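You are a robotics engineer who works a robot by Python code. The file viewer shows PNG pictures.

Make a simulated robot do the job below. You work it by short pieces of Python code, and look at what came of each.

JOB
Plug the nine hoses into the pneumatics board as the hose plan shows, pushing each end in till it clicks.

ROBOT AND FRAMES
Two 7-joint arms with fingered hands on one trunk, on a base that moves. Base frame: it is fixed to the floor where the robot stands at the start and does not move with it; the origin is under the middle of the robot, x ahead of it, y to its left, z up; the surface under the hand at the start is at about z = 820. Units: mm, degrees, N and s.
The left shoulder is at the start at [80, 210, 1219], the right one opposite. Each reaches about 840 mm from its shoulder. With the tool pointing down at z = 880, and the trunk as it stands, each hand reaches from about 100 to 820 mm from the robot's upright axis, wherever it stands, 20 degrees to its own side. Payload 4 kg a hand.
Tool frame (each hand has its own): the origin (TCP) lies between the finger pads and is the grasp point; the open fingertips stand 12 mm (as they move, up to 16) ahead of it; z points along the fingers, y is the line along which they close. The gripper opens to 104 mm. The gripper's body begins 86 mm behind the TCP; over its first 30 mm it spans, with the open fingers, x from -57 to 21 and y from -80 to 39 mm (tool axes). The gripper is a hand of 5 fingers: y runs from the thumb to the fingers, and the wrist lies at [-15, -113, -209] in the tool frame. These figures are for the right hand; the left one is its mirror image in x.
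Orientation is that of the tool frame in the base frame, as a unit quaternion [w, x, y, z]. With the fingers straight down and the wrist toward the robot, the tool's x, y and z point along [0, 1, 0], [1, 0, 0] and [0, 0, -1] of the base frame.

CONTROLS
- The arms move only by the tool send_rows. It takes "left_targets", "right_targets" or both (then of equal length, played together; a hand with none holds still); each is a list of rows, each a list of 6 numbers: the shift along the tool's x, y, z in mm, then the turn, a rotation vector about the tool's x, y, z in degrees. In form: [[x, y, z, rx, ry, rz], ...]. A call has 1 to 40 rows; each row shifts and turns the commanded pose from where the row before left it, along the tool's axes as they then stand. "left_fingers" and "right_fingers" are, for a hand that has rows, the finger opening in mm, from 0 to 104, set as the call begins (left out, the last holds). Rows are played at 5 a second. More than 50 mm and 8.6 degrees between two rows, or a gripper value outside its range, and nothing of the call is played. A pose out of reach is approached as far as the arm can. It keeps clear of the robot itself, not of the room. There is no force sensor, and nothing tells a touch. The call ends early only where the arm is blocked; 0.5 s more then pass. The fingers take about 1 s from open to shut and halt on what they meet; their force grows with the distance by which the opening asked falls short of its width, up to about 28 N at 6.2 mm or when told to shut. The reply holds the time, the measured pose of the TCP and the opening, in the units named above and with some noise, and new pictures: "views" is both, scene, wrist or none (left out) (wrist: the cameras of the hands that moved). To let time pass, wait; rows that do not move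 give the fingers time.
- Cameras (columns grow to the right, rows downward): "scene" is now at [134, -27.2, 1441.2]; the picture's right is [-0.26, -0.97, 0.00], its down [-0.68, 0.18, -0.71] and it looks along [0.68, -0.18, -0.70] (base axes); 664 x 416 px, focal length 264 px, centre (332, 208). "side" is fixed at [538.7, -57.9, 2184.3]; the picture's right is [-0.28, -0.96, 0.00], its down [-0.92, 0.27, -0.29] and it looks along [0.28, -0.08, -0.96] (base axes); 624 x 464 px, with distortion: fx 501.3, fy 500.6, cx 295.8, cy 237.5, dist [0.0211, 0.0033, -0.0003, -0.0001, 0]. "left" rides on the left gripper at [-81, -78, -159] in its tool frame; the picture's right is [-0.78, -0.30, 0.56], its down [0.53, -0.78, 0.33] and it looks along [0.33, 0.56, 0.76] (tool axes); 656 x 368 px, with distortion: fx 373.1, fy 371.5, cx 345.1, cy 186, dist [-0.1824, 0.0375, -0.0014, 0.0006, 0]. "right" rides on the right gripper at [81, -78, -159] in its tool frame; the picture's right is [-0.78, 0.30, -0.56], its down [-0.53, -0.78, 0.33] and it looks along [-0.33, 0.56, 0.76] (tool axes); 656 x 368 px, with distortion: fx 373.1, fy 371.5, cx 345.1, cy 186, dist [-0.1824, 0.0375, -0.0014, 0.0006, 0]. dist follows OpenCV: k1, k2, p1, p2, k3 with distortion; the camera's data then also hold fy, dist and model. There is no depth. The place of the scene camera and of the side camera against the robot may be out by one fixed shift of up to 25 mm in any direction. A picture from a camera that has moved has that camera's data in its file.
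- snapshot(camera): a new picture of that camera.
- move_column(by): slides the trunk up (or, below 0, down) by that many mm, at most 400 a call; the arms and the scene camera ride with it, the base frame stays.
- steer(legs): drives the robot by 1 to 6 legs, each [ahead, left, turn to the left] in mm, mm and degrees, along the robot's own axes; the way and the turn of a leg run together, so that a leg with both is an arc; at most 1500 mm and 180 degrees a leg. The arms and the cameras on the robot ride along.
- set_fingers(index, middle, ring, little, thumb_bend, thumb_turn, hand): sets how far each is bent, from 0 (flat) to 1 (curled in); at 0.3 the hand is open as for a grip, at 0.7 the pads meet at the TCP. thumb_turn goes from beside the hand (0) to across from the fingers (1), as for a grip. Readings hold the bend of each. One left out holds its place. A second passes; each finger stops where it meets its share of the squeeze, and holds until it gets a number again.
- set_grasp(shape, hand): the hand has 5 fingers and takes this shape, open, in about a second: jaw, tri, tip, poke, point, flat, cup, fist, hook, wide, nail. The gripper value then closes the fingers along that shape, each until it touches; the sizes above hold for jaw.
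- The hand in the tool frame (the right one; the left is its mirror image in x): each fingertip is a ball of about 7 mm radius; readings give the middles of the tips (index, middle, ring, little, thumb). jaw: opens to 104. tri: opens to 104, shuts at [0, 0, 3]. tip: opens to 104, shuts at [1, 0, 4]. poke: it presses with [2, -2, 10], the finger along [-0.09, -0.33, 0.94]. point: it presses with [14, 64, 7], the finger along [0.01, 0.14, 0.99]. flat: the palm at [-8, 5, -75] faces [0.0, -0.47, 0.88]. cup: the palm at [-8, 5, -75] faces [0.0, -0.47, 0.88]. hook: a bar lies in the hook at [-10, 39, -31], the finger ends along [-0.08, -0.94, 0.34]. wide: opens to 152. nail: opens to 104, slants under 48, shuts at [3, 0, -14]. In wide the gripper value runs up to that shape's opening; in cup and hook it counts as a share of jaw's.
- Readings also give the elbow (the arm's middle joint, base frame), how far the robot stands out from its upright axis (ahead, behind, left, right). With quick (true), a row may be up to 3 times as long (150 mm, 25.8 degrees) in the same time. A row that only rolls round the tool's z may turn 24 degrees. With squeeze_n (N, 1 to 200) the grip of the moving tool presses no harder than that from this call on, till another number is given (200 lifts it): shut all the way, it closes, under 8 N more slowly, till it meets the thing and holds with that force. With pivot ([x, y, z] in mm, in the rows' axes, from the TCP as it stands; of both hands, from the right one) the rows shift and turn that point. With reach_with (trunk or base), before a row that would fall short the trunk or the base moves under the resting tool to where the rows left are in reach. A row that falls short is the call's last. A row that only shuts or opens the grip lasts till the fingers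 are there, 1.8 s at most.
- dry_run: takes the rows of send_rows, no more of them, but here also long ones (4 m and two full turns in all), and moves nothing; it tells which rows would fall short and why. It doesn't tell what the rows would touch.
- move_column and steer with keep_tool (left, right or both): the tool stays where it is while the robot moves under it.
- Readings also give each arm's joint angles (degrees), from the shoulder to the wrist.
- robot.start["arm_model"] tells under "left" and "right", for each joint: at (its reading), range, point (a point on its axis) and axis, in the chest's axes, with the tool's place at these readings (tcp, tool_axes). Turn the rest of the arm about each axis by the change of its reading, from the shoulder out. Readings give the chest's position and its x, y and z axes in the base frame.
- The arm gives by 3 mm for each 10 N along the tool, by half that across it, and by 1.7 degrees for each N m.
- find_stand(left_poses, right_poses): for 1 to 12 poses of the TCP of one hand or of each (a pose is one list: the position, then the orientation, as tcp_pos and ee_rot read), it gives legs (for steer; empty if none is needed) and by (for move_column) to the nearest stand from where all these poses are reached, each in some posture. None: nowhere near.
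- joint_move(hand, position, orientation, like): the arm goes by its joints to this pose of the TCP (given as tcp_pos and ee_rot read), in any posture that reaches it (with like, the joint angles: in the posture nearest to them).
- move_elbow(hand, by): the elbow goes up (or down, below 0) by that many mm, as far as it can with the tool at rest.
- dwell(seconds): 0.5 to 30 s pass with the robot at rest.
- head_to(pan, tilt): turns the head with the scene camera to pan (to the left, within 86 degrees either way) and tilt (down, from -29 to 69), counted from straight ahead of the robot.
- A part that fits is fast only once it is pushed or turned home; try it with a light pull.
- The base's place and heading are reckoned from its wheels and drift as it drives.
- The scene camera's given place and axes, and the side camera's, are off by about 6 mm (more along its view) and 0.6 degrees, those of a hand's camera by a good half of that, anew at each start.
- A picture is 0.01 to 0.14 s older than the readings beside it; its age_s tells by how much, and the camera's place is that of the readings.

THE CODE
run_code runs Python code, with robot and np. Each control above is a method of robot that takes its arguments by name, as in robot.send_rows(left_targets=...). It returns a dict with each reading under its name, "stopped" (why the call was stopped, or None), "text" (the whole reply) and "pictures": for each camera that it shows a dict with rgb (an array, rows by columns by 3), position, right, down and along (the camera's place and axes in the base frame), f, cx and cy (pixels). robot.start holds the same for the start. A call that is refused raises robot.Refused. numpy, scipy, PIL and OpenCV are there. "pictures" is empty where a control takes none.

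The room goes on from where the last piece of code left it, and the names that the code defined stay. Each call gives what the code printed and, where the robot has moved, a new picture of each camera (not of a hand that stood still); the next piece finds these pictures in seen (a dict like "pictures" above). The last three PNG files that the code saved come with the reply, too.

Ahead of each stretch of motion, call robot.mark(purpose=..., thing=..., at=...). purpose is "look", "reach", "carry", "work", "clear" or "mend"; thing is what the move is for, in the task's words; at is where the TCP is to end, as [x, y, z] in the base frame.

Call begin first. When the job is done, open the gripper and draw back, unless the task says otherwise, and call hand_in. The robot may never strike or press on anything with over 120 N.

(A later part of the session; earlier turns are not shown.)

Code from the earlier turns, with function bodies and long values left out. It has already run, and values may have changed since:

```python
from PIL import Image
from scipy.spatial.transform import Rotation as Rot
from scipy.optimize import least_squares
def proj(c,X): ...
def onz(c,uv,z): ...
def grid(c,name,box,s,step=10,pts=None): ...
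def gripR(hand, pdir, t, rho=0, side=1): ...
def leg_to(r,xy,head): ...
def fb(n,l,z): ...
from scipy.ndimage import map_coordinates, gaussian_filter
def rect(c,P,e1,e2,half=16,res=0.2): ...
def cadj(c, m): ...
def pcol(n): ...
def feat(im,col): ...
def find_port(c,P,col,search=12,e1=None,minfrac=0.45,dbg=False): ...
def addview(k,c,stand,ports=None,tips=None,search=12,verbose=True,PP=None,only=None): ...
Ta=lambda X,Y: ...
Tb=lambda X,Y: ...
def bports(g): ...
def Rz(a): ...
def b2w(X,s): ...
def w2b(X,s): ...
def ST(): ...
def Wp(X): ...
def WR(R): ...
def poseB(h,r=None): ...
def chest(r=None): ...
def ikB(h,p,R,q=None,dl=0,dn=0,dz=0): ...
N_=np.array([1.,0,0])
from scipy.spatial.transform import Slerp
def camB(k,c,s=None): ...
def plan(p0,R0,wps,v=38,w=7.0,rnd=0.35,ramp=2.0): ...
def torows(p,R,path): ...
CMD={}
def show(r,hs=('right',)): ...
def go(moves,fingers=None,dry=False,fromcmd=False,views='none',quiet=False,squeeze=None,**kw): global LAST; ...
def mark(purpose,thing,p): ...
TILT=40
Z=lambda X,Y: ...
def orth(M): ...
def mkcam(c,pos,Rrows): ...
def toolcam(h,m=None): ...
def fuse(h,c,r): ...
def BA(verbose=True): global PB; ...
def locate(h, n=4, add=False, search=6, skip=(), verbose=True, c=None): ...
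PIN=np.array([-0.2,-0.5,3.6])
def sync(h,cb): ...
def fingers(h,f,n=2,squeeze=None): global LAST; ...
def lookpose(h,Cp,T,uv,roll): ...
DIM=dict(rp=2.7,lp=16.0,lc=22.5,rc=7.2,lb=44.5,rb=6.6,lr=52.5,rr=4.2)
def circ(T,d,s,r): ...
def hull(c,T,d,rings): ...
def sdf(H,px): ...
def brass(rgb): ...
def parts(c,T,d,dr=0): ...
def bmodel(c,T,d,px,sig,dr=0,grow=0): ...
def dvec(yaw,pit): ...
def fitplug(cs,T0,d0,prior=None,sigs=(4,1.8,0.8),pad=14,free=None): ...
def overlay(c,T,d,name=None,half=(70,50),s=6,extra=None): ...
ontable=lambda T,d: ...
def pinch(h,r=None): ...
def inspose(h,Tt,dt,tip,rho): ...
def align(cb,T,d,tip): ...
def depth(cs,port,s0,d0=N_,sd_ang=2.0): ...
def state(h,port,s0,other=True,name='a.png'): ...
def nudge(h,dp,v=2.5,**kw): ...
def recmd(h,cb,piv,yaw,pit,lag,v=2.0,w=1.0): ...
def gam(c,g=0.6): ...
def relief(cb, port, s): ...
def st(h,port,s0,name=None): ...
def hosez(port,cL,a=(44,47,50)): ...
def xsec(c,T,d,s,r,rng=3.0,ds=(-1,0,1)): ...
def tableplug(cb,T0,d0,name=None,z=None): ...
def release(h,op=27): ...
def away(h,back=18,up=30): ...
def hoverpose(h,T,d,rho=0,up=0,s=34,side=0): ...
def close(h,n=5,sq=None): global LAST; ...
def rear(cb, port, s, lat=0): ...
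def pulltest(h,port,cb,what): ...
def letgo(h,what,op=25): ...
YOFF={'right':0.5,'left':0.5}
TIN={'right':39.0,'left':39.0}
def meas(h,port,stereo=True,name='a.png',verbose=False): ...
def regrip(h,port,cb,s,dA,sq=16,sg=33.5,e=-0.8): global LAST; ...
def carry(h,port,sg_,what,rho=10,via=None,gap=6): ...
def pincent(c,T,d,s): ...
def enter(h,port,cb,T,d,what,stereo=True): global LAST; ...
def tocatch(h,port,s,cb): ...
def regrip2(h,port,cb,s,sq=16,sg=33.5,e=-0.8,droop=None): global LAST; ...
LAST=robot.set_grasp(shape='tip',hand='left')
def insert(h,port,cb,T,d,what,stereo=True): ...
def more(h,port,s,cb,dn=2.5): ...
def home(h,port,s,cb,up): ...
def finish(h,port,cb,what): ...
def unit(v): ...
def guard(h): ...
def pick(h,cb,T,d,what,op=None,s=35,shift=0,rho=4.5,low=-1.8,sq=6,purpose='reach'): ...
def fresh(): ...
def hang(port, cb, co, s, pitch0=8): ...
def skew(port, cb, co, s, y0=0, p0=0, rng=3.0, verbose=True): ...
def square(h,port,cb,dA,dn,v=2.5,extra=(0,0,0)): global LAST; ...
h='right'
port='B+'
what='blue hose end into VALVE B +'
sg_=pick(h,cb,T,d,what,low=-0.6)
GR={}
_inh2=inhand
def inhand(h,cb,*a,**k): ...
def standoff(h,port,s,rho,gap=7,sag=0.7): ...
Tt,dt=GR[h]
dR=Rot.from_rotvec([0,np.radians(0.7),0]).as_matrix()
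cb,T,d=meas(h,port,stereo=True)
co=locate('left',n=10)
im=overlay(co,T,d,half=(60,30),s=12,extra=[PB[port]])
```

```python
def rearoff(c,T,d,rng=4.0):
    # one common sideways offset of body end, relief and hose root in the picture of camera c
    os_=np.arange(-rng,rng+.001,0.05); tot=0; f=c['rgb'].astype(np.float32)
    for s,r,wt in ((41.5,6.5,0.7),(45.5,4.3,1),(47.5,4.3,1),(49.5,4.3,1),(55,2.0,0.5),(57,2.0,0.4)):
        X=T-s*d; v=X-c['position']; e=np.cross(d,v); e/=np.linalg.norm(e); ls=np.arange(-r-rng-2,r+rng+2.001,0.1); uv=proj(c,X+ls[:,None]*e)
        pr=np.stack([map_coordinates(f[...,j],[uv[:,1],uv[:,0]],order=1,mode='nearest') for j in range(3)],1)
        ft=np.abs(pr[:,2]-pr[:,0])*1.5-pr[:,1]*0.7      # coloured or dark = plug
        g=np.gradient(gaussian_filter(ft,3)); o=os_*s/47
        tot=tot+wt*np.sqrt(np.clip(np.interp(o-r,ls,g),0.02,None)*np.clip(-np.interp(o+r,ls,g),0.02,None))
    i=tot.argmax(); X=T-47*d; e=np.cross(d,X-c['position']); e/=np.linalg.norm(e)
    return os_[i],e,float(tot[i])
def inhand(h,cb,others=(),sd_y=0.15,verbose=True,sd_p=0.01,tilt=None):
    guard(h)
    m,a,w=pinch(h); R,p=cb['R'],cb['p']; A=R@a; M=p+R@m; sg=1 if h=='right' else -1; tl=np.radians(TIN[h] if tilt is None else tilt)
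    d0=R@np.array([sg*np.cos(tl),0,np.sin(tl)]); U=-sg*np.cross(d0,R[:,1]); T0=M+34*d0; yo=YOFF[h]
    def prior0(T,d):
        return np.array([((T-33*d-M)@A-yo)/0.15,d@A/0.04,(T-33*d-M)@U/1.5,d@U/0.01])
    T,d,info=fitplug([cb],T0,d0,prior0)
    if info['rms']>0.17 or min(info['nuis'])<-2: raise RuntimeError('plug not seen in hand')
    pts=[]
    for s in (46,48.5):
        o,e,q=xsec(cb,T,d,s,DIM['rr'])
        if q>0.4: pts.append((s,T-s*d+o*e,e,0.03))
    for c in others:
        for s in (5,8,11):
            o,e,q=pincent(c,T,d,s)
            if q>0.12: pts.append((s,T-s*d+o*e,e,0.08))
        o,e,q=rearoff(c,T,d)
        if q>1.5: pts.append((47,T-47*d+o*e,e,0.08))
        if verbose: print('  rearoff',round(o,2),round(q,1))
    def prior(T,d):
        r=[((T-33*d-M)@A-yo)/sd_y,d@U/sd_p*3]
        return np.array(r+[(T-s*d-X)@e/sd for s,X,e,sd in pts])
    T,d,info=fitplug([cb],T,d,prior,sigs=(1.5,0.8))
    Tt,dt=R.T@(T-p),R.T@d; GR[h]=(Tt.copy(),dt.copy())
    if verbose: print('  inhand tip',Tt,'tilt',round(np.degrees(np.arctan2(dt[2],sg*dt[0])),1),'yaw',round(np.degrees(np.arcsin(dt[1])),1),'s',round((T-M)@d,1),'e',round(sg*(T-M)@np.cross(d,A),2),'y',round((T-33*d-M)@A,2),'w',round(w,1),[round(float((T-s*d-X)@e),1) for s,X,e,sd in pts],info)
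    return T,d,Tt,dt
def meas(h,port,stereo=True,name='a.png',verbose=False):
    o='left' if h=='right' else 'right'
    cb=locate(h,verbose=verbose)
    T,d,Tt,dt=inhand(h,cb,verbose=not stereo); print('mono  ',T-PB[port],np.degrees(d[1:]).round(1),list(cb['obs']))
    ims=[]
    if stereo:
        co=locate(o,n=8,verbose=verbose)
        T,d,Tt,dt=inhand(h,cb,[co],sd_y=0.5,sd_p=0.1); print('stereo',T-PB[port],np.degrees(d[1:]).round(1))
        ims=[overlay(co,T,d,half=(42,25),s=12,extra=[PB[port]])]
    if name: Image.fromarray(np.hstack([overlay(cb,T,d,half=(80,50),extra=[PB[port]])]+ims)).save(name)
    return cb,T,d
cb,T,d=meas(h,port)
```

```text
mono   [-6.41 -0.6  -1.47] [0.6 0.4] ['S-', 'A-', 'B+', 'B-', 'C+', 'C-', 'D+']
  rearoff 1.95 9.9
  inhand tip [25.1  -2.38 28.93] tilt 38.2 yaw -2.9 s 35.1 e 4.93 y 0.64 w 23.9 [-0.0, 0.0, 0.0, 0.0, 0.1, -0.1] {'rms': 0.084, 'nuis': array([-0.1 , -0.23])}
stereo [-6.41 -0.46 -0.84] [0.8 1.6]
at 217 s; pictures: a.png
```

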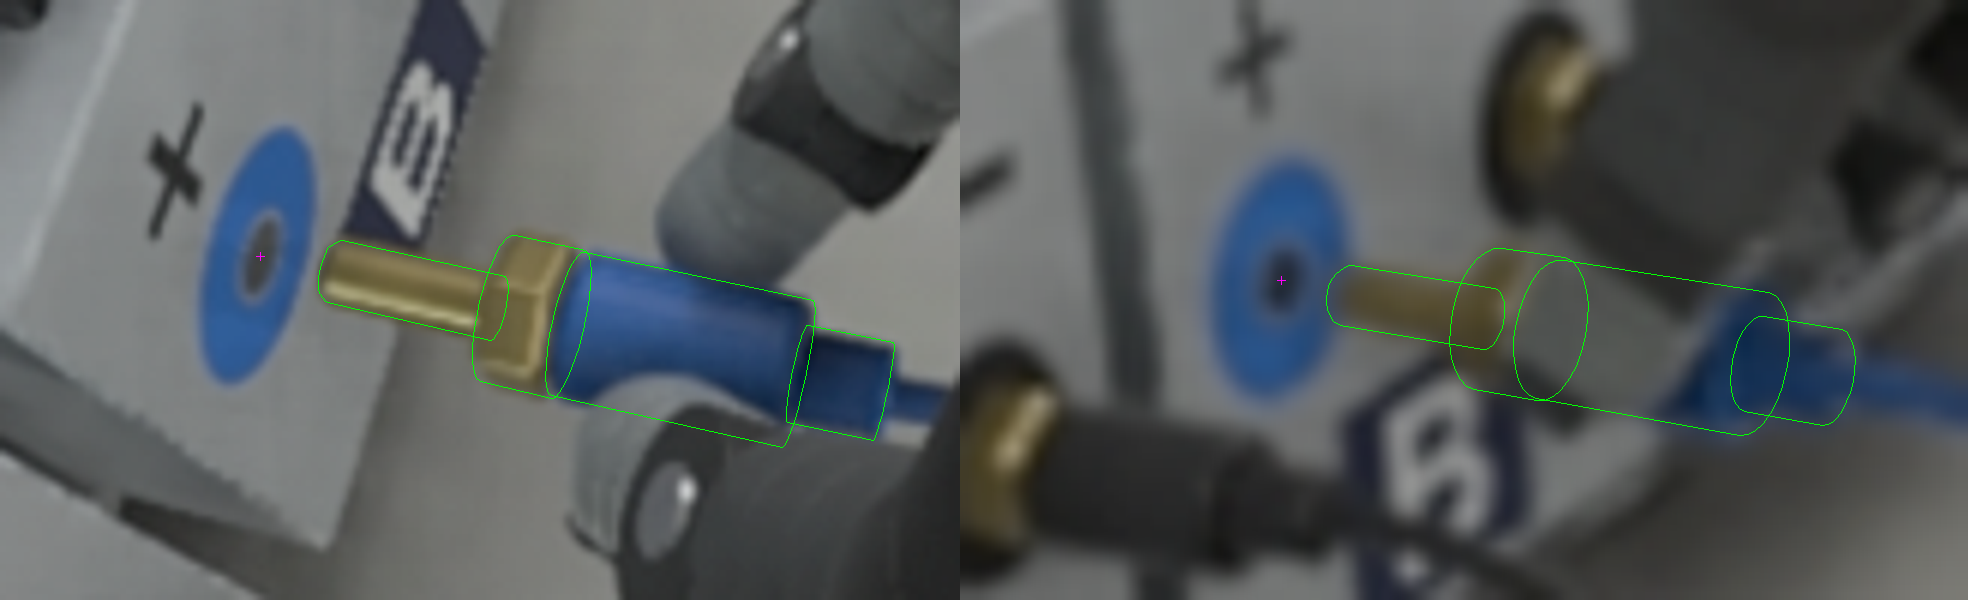

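```python
def skew(port,cb,co,s,y0=0,p0=0,verbose=True):
    x=np.array([y0,p0],float)
    for it in range(2):
        dA=dvec(*x); T=PB[port]+s*dA; pts=[]
        for a in (46,48.5):
            o,e,q=xsec(cb,T,dA,a,4.3,rng=3.5 if it==0 else 1.5)
            if q>0.4: pts.append((a,T-a*dA+o*e,e,0.15,q))
        o,e,q=rearoff(co,T,dA,rng=8 if it==0 else 2)
        if q>1.5: pts.append((47,T-47*dA+o*e,e,0.2,q))
        r=least_squares(lambda x:np.r_[[(PB[port]+(s-a)*dvec(*x)-X)@e/sd for a,X,e,sd,q in pts],(x-[y0,p0])/6],x); x=r.x
    if verbose: print('skew yaw,pitch',x.round(1),'res',r.fun.round(1),'q',[round(float(p[4]),1) for p in pts])
    return x
def other(h): return 'left' if h=='right' else 'right'
def st2(h,port,s0,name='a.png'):
    s,cb=st(h,port,s0); co=locate(other(h),n=8,verbose=False); x=skew(port,cb,co,s); dA=dvec(*x); T=PB[port]+s*dA
    M=cb['p']+cb['R']@pinch(h)[0]; g=(T-M)@dA; print('  grip s %.1f e %.1f gap %.1f'%(g,(M-(T-g*dA))[2],pinch(h)[2]))
    if name: Image.fromarray(np.hstack([overlay(cb,T,dA,half=(80,50),extra=[PB[port]]),overlay(co,T,dA,half=(42,25),s=12,extra=[PB[port]])])).save(name)
    return s,cb,dA
def enter(h,port,cb,T,d,what,stereo=True,to=5.2):
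    global LAST
    mark('work','push '+what,cb['p']+(PB[port]+16*N_-T))
    for it in range(2):
        e=T-PB[port]
        if np.linalg.norm(e[1:])<(0.8 if it==0 else 1.3) and np.degrees(np.linalg.norm(d[1:]))<(1.5 if it==0 else 2.5) and e[0]>-9: break
        p2,R2=align(cb,T,d,PB[port]-(3.0-it*0.5)*N_); sync(h,cb)
        go({h:[(p2,R2)]},fromcmd=True,v=4,w=2.5,quiet=True)
        cb,T,d=meas(h,port,stereo)
    e=T-PB[port]
    if np.linalg.norm(e[1:])>1.5: raise RuntimeError('still off')
    sync(h,cb); p,R=CMD[h]; pa,Ra=align(cb,T,d,PB[port]+e[0]*N_); pa=pa-np.clip(e*[0,1,1],-0.3,0.3); n=int(np.ceil((to-e[0])/2.2))
    path=[(pa+[0.3,0,0],Ra)]+[(pa+N_*(to-e[0])*k/n,Ra) for k in range(1,n+1)]
    LAST=robot.send_rows(views='none',**{h+'_targets':torows(p,R,path)}); CMD[h]=path[-1]
    return st2(h,port,4.0)
s,cb,dA=enter(h,port,cb,T,d,what)
```

```text
Traceback (most recent call last):
  File "code103", line 27, in enter
    cb,T,d=meas(h,port,stereo)
           ~~~~^^^^^^^^^^^^^^^
  File "code102", line 41, in meas
    T,d,Tt,dt=inhand(h,cb,verbose=not stereo); print('mono  ',T-PB[port],np.degrees(d[1:]).round(1),list(cb['obs']))
              ~~~~~~^^^^^^^^^^^^^^^^^^^^^^^^^
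  File "code102", line 13, in inhand
    guard(h)
    ~~~~~^^^
  File "code84", line 3, in guard
    if g<21.5: raise RuntimeError('pinch gap %.1f: plug lost?'%g)
               ^^^^^^^^^^^^^^^^^^^^^^^^^^^^^^^^^^^^^^^^^^^^^^^^^^
RuntimeError: pinch gap 12.0: plug lost?
at 219 s; pictures: scene, right, side
```

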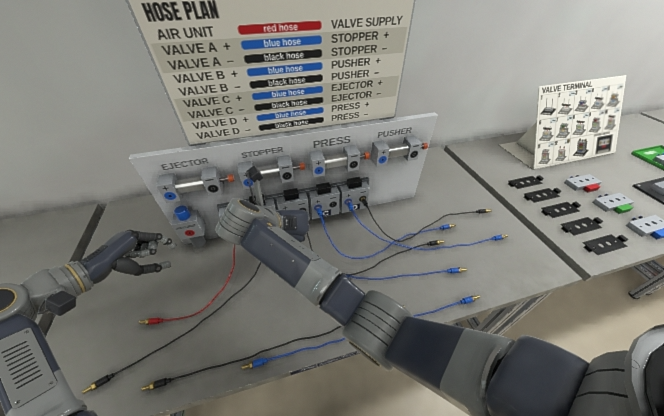

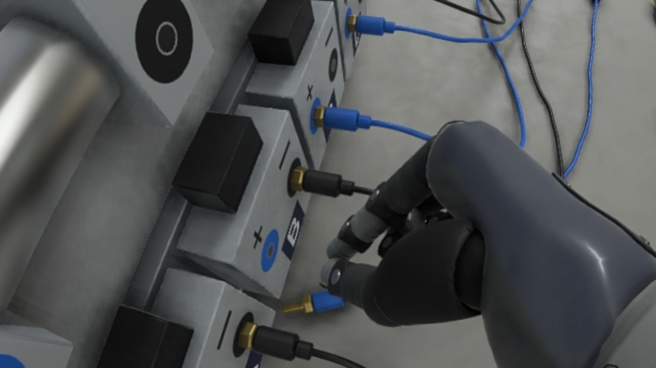

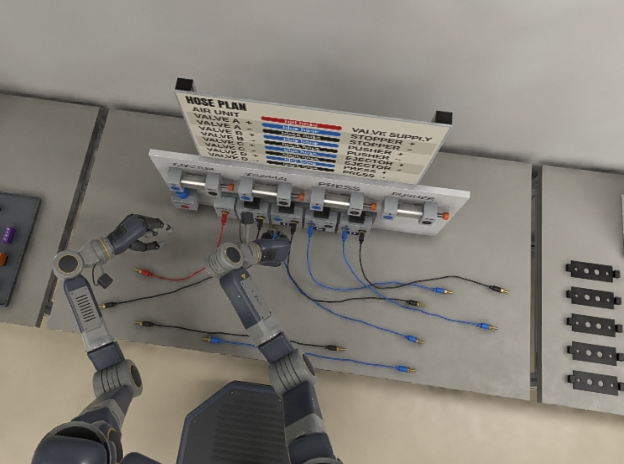

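```python
cb=locate(h); co=locate('left',n=10)
T0=onz(cb,(283,309),827.7); T1=onz(cb,(340,299),827.7); d0=unit(T0-T1); print(T0,d0)
T,d,info=tableplug(cb,T0,d0); print(T,d,info)
Image.fromarray(np.hstack([overlay(cb,T,d),overlay(co,T,d,half=(42,25),s=12)])).save('a.png')
f=np.array(LAST['right_fingertips']); print(f)
X=cb['p']+f@cb['R'].T; uv=proj(co,X); c=uv[0]
g=dict(co); g['rgb']=(255*(co['rgb']/255.)**0.6).astype(np.uint8)
grid(g,'b.png',(int(c[0]-30),int(c[1]-60),int(c[0]+90),int(c[1]+30)),11,10,uv)
```

```text
right ports ['S-', 'A-', 'B+', 'B-', 'C+', 'C-', 'D+'] corr [ 1.18  0.12  0.47  0.01  0.04 -0.01] rms 0.34
left ports ['E+', 'E-', 'S+', 'S-', 'A+', 'A-', 'B+', 'B-', 'SUP', 'AIR'] corr [-0.73 -0.04 -0.23 -0.04 -0.01  0.02] rms 0.46
[956.92 319.47 827.7 ] [0.92 0.4  0.  ]
[957.71 320.33 827.68] [ 0.9   0.44 -0.  ] {'rms': 0.062, 'nuis': array([-0.13, -0.06])}
[[  1.3   5.    4. ]
 [ -8.2  -4.2 -47.5]
 [-25.1  -7.1 -56.6]
 [-36.4  -7.8 -62. ]
 [  0.3  -6.9   3.1]]
at 219 s; pictures: a.png, b.png
```

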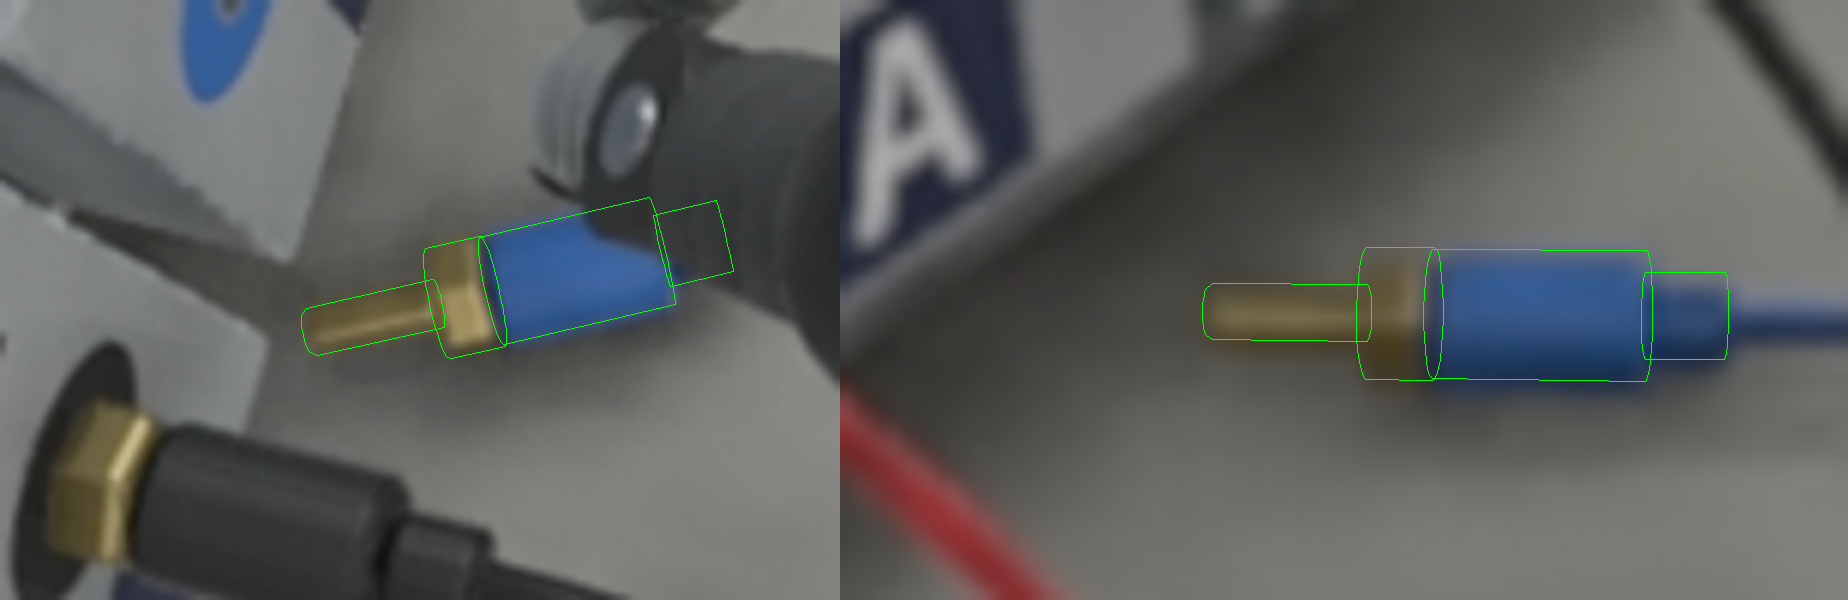

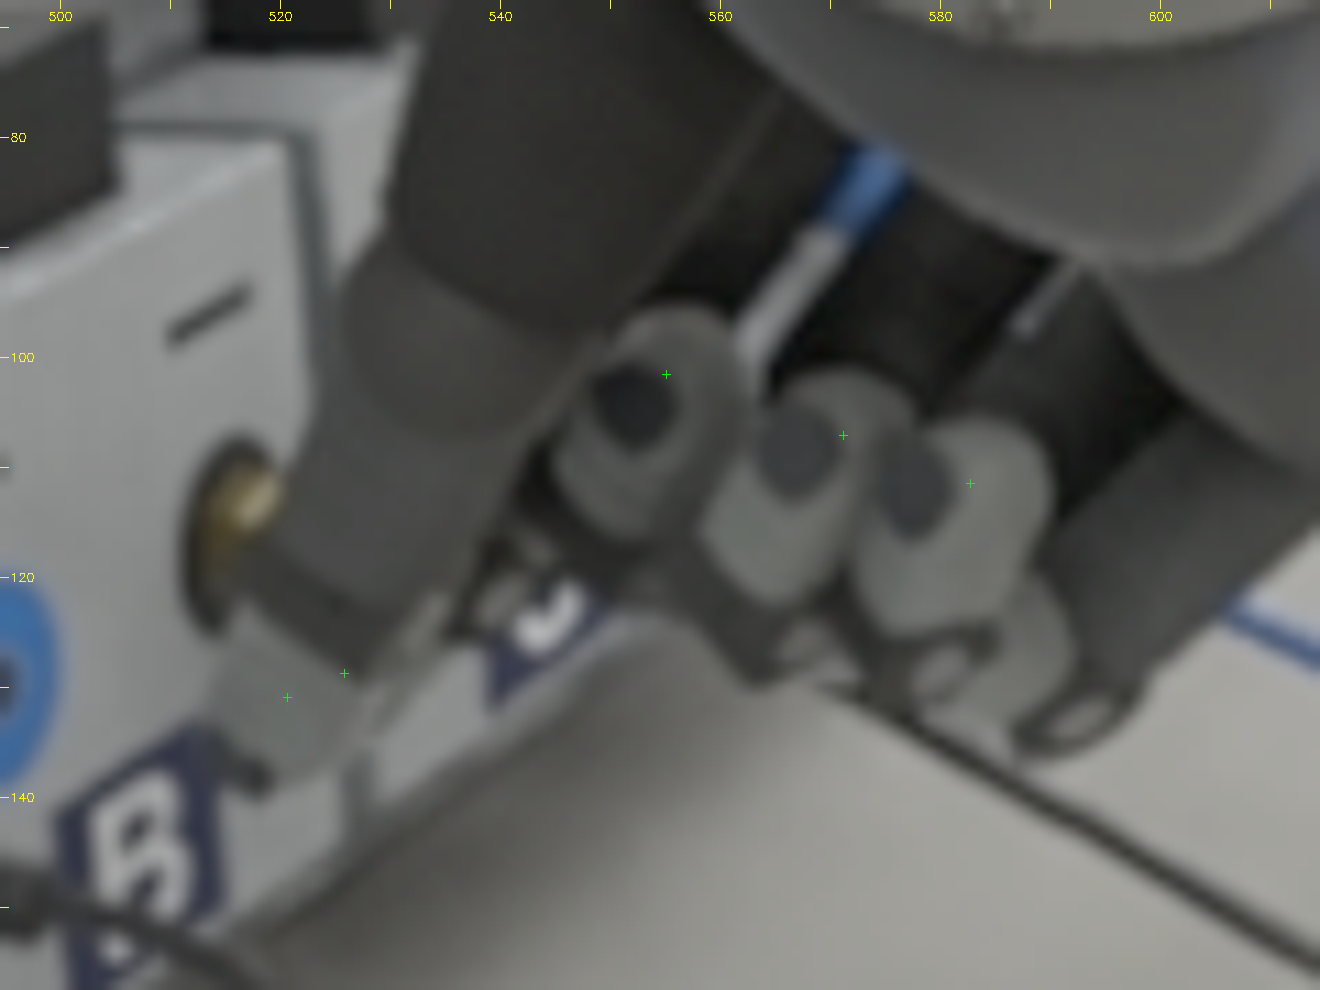

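```python
def hoverpose(h,T,d,rho=0,up=0,s=34,side=0,t=None):
    R=gripR(h,d,TILT if t is None else t,rho); y=R[:,1]*[1,1,0]; return T-s*d-R@PIN+[0,0,up]-side*y,R
print(PIN,TILT)
dh=dvec(9,0); G=T-37.5*d
Pg,Rg=hoverpose(h,G,dh,rho=3.5,up=-0.8,s=0,t=33)
p1,R1=hoverpose(h,np.array([901,309,897.]),dvec(2,0),rho=4,s=0,t=36)
p2,R2=hoverpose(h,np.array([903,310,858.]),dvec(5,0),rho=3.5,s=0,t=33)
for p_,R_ in ((p1,R1),(p2,R2),(Pg,Rg)): print(p_,ikB(h,p_,R_)[1:])
sync(h,cb); mark('mend','pick up the fallen '+what,Pg)
go({h:[(cb['p']+[-12,7,2],R1),(p1,R1),(p2,R2),(Pg+[-3,1,16],Rg),(Pg,Rg)]},fromcmd=True,v=13,w=4,quiet=True,fingers={h:23})
cb0=locate(h,verbose=False,n=3); T0,d0,info=tableplug(cb0,T,d); off=cb0['p']+cb0['R']@pinch(h)[0]-(T0-37.5*d0); print('pinch-axis',off,info,T0,d0)
f=np.array(LAST[h+'_fingertips']); print('  tips z',(cb0['p']+f[[0,4]]@cb0['R'].T)[:,2],'lag',cb0['p']-Pg,f[[0,4]])
co=locate('left',n=8,verbose=False)
Image.fromarray(np.hstack([overlay(cb0,T0,d0),overlay(co,T0,d0,half=(42,25),s=12)])).save('a.png')
```

```text
[-0.2 -0.5  3.6] 40
[899.07 308.22 899.99] (np.True_, np.float64(30.140171383035522))
[901.27 309.16 861.09] (np.True_, np.float64(32.48213270515063))
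[922.47 302.69 829.99] (np.True_, np.float64(38.952444438350724))
pinch-axis [ 2.23 -2.14  2.38] {'rms': 0.245, 'nuis': array([ 1.07, -1.77])} [958.2  317.75 827.67] [ 0.94  0.33 -0.  ]
  tips z [829.43 830.92] lag [ 0.52 -0.69  3.16] [[  0.8  18.3   3.7]
 [ -0.3 -19.4   3.8]]
at 222 s; pictures: scene, right, side, a.png
```

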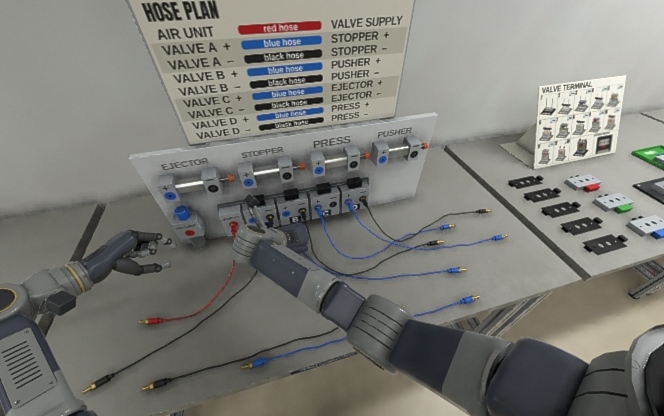

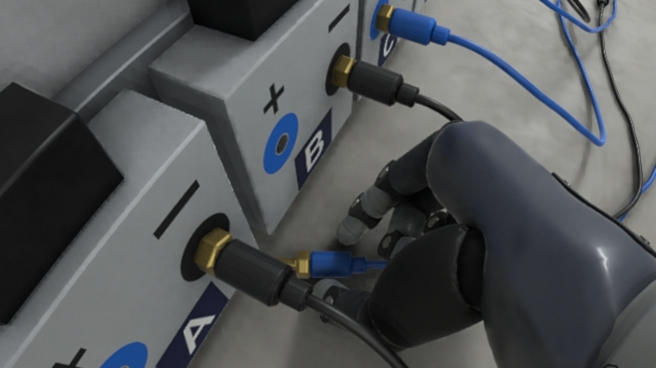

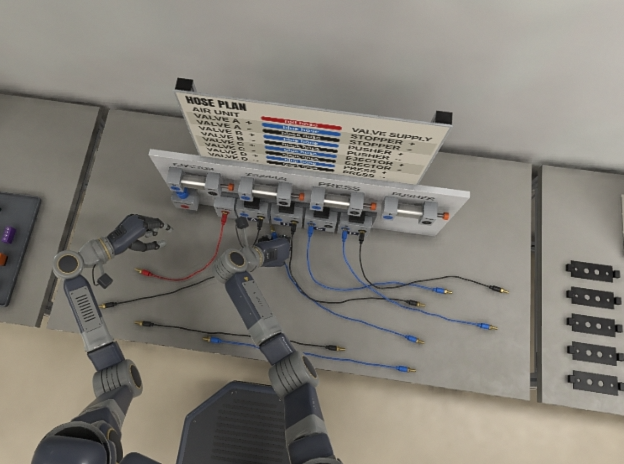

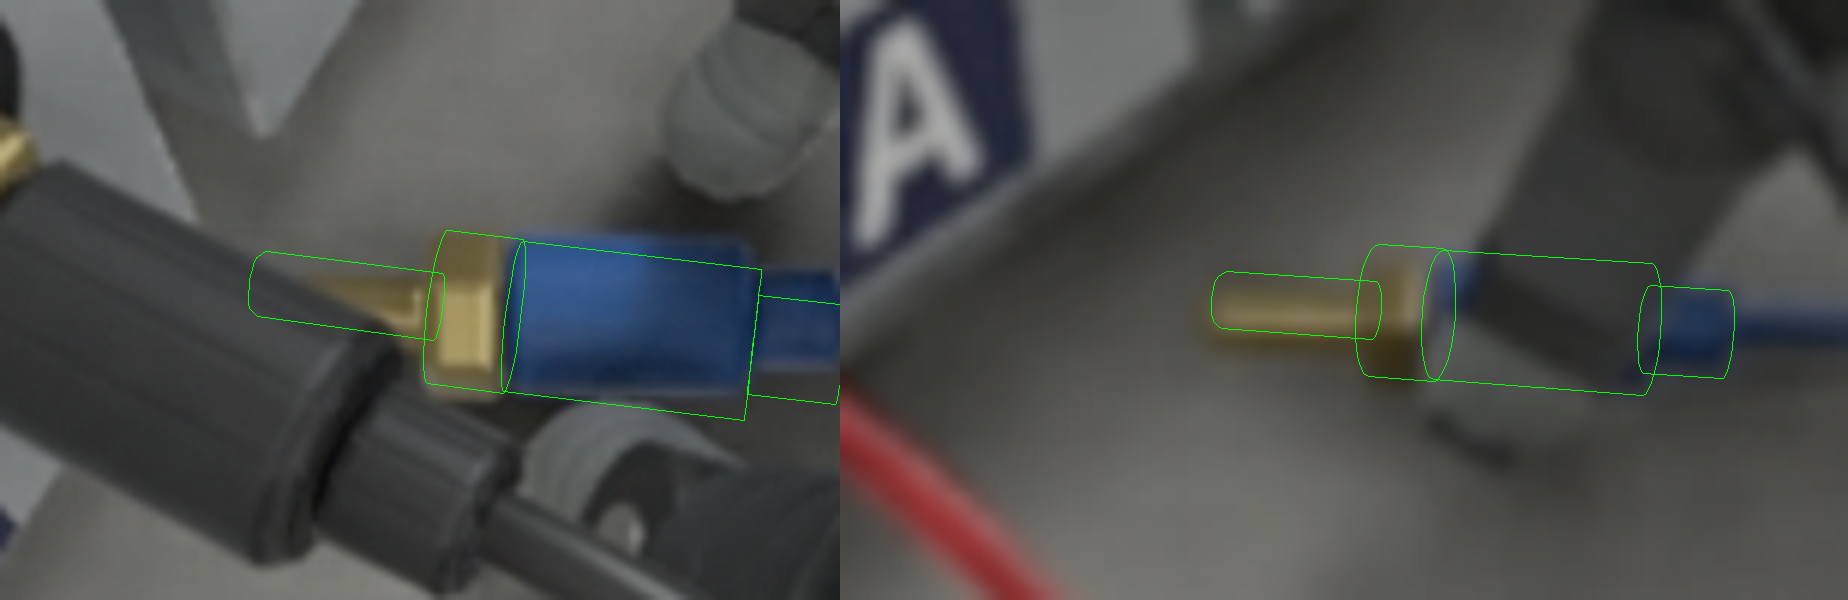

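```python
G=T-36*d; Pg2,Rg2=hoverpose(h,G,dvec(23,0),rho=3.5,up=-0.5,s=0,t=33)
lagc=(cb0['p']-Pg)*[1,1,0]
p,R=CMD[h]; sl=Slerp([0,1],Rot.from_matrix([R,Rg2])); q=Pg2-0.5*lagc
path=[((p+q)/2+[0,0,1.0],sl(0.55).as_matrix()),(q,Rg2)]+[(q,Rg2)]*6
LAST=robot.send_rows(views='none',squeeze_n=4,right_fingers=0,right_targets=torows(p,R,path)); CMD[h]=path[-1]
print(LAST[h+'_fingertips'],pinch(h)[2],LAST['t'])
cb=locate(h,verbose=False,n=4); co=locate('left',n=8,verbose=False)
pr=lambda T,d:np.array([(T[2]-827.7)/0.05,d[2]/0.002])
T1,d1,info=fitplug([cb,co],T,d,pr,sigs=(3,1.5,0.8)); print(T1,d1,info)
M=cb['p']+cb['R']@pinch(h)[0]; print('pinch',M,'s',(T1-M)@d1,'off',M-(T1-((T1-M)@d1)*d1),'dt',cb['R'].T@d1,'lag',cb['p']-CMD[h][0])
Image.fromarray(np.hstack([overlay(cb,T1,d1,half=(80,50)),overlay(co,T1,d1,half=(42,25),s=12)])).save('a.png')
```

```text
[[1.3, 12.0, 3.2], [-9.7, -2.5, -54.0], [-24.2, -5.9, -61.9], [-36.4, -6.8, -66.7], [-0.5, -14.0, 2.6]] 26.06913884270058 223.6
[957.64 320.89 827.6 ] [ 0.89  0.45 -0.  ] {'rms': 0.106, 'nuis': array([ 0.03, -0.22, -0.62, -0.06])}
pinch [925.24 303.99 830.32] s 36.5372649819108 off [ 0.23 -0.45  2.72] dt [ 0.83 -0.07  0.55] lag [ 0.07 -1.11  2.18]
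at 224 s; pictures: scene, right, side, a.png
```

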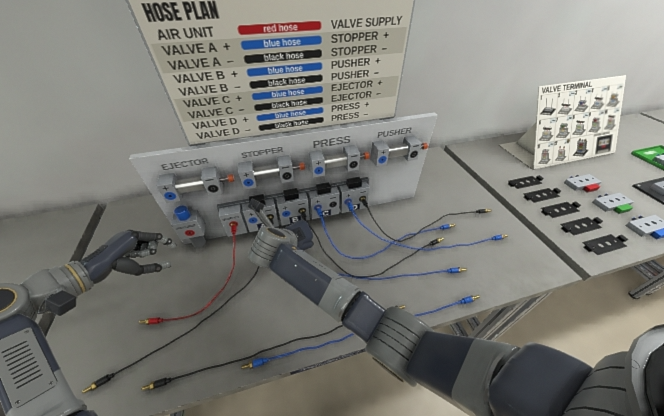

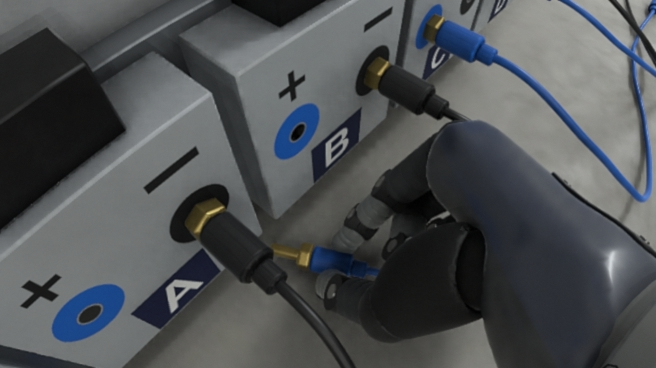

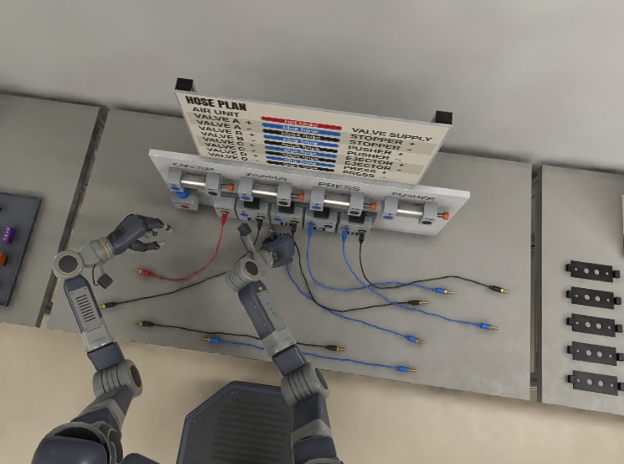

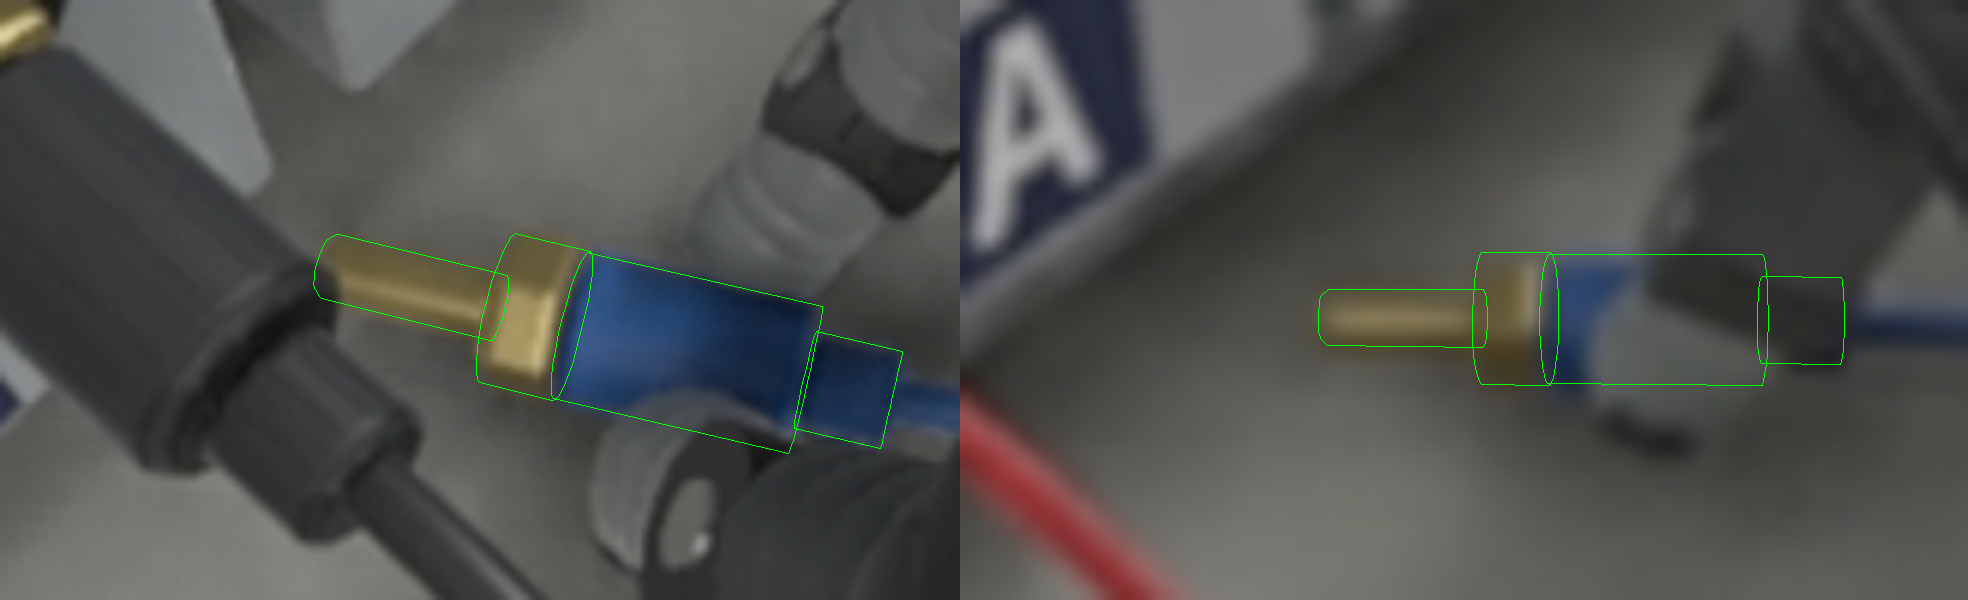

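```python
LAST=robot.dwell(seconds=0.5); print(LAST[h+'_fingertips'],pinch(h)[2],LAST['t'],LAST[h+'_gripper_width'])
cb=locate(h,verbose=False,n=4)
T1,d1,info=fitplug([cb,co],T1,d1,pr,sigs=(1.5,0.8)); print(T1,d1,info)
M=cb['p']+cb['R']@pinch(h)[0]; print('pinch',M,'s',(T1-M)@d1,'off',M-(T1-((T1-M)@d1)*d1),'dt',cb['R'].T@d1,'lag',cb['p']-CMD[h][0])
overlay(cb,T1,d1,'a.png',half=(80,50))
```

```text
[[1.3, 12.0, 3.2], [-9.8, -2.9, -54.4], [-24.2, -5.9, -61.9], [-36.4, -6.7, -68.5], [-0.5, -14.0, 2.6]] 26.06913884270058 224.1 9.9
[957.64 320.93 827.6 ] [ 0.89  0.45 -0.  ] {'rms': 0.107, 'nuis': array([-0.  , -0.22, -0.61, -0.06])}
pinch [925.25 304.   830.32] s 36.54222549745928 off [ 0.23 -0.44  2.71] dt [ 0.83 -0.07  0.55] lag [ 0.08 -1.1   2.18]
at 224 s; pictures: scene, side, a.png
```

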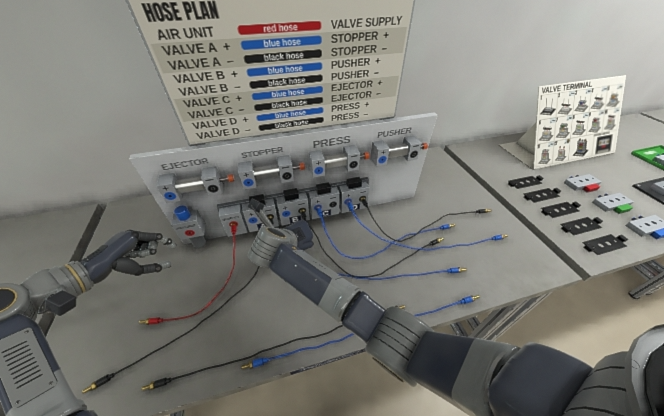

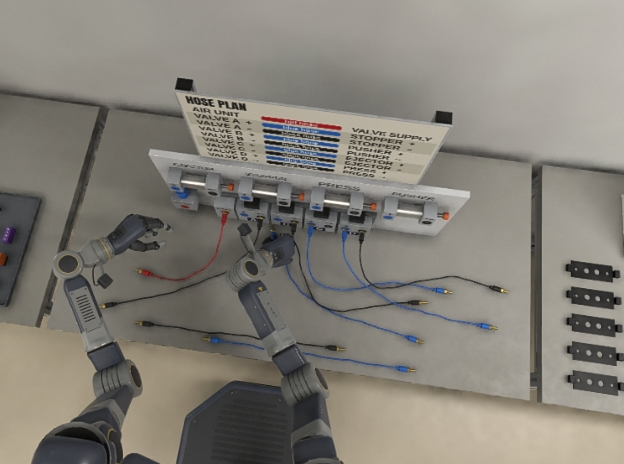

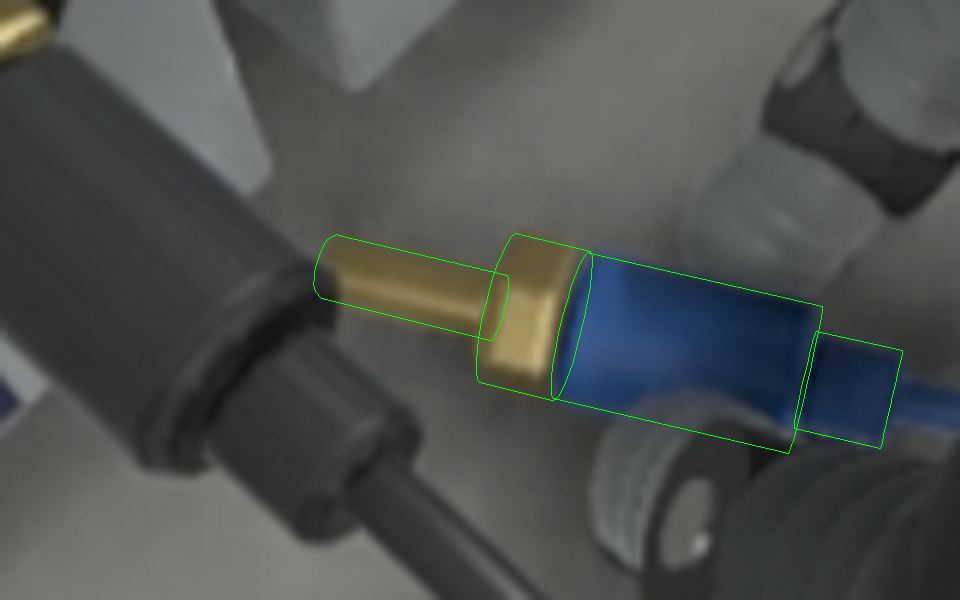

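```python
GR[h]=(cb['R'].T@(T1-cb['p']),cb['R'].T@d1); TIN[h]=32.5; print(GR[h])
ps,Rs=standoff(h,port,0,9,gap=5.0,sag=1.0); print(ps,ikB(h,ps,Rs)[1:])
p,R=CMD[h]; sl=Slerp([0,1],Rot.from_matrix([R,Rs])); mark('carry',what,ps)
go({h:[(p+[-3,0,13],sl(0.1).as_matrix()),(np.array([903,309,868.]),sl(0.65).as_matrix()),(ps+[-8,7,0],Rs),(ps,Rs)]},fromcmd=True,v=17,w=6,ramp=2,quiet=True)
print(pinch(h)[2],LAST['t']); cb,T,d=meas(h,port,stereo=True)
```

```text
(array([29.33, -3.86, 25.21]), array([ 0.83, -0.07,  0.55]))
[908.53 295.14 909.67] (np.True_, np.float64(27.696249623980037))
24.611582639074634 226.5
mono   [-4.38  0.67 -0.44] [ 1.7 -0.2] ['S-', 'A-', 'B+', 'B-', 'C+', 'C-']
  rearoff 1.35 10.7
  inhand tip [29.17 -5.2  26.68] tilt 32.3 yaw -5.9 s 36.7 e 3.6 y 0.67 w 24.6 [-0.0, 0.0, 0.0, 0.0, 0.1, -0.1] {'rms': 0.077, 'nuis': array([-0.07, -0.2 ])}
stereo [-4.38  0.75 -0.06] [1.9 0.3]
at 227 s; pictures: scene, right, side, a.png
```

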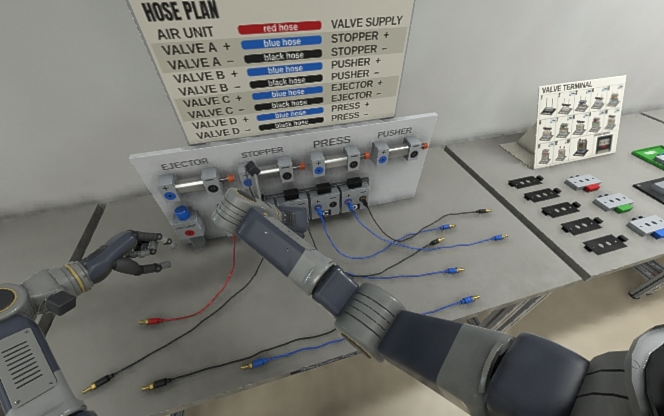

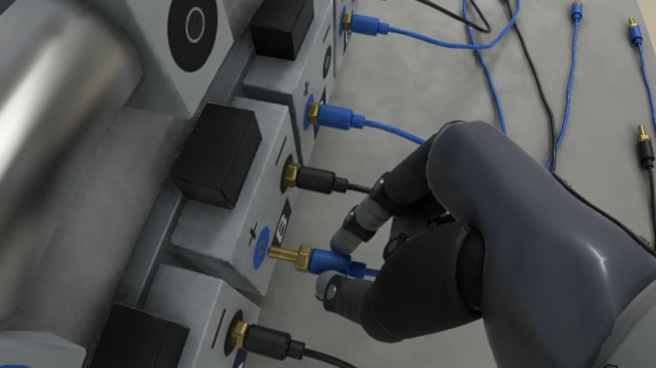

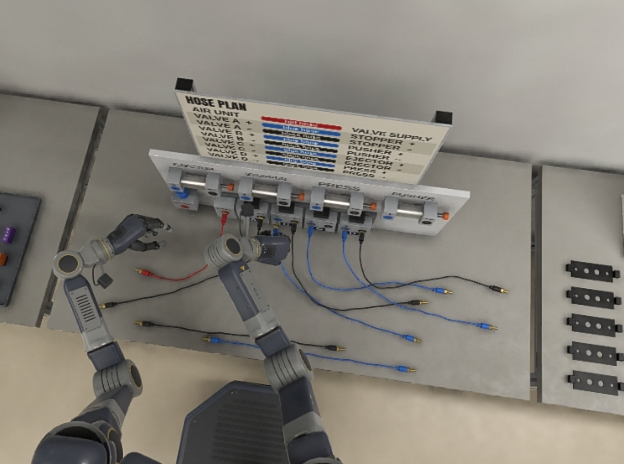

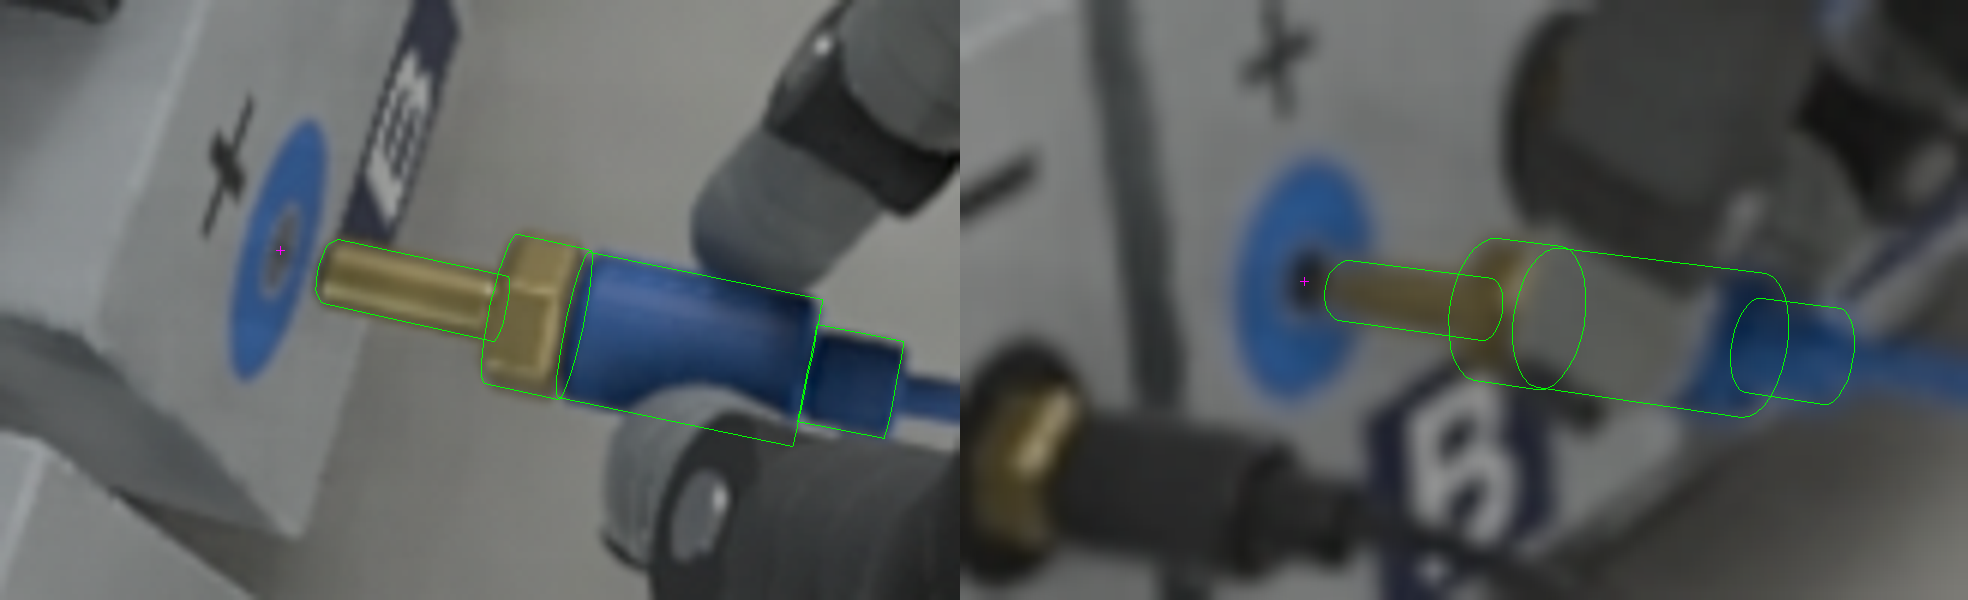

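```python
def enter1(h,port,cb,T,d,what,to=4.8,sq=None):
    global LAST
    mark('work','push '+what,cb['p']+(PB[port]+16*N_-T))
    e=T-PB[port]; sync(h,cb); p,R=CMD[h]; pa,Ra=align(cb,T,d,PB[port]+e[0]*N_); pa=pa-np.clip(e*[0,1,1],-0.3,0.3)+[0,0,0.15]
    n=int(np.ceil((to-e[0]-1)/2.6))
    path=[(pa+[1.0,0,0],Ra)]+[(pa+N_*(1+(to-e[0]-1)*k/n),Ra) for k in range(1,n+1)]
    kw={'squeeze_n':sq} if sq else {}
    LAST=robot.send_rows(views='none',**{h+'_targets':torows(p,R,path)},**kw); CMD[h]=path[-1]
    return st2(h,port,4.0)
s,cb,dA=enter1(h,port,cb,T,d,what,to=5.0)
```

```text
depth 3.64 relief l (-0.2, 8.4) lag [-0.87 -0.   -0.74] rot [-0.1   0.18  0.18] pinch [-32.62  -0.47   3.11] idx [0.9, 10.4, 5.5] th [-0.5, -14.0, 2.6] t 227.8
skew yaw,pitch [0.5 0.8] res [ 0.   0.  -0.   0.1  0.1] q [8.8, 5.8, 9.3]
  grip s 36.2 e 3.6 gap 24.6
at 228 s; pictures: scene, right, side, a.png
```

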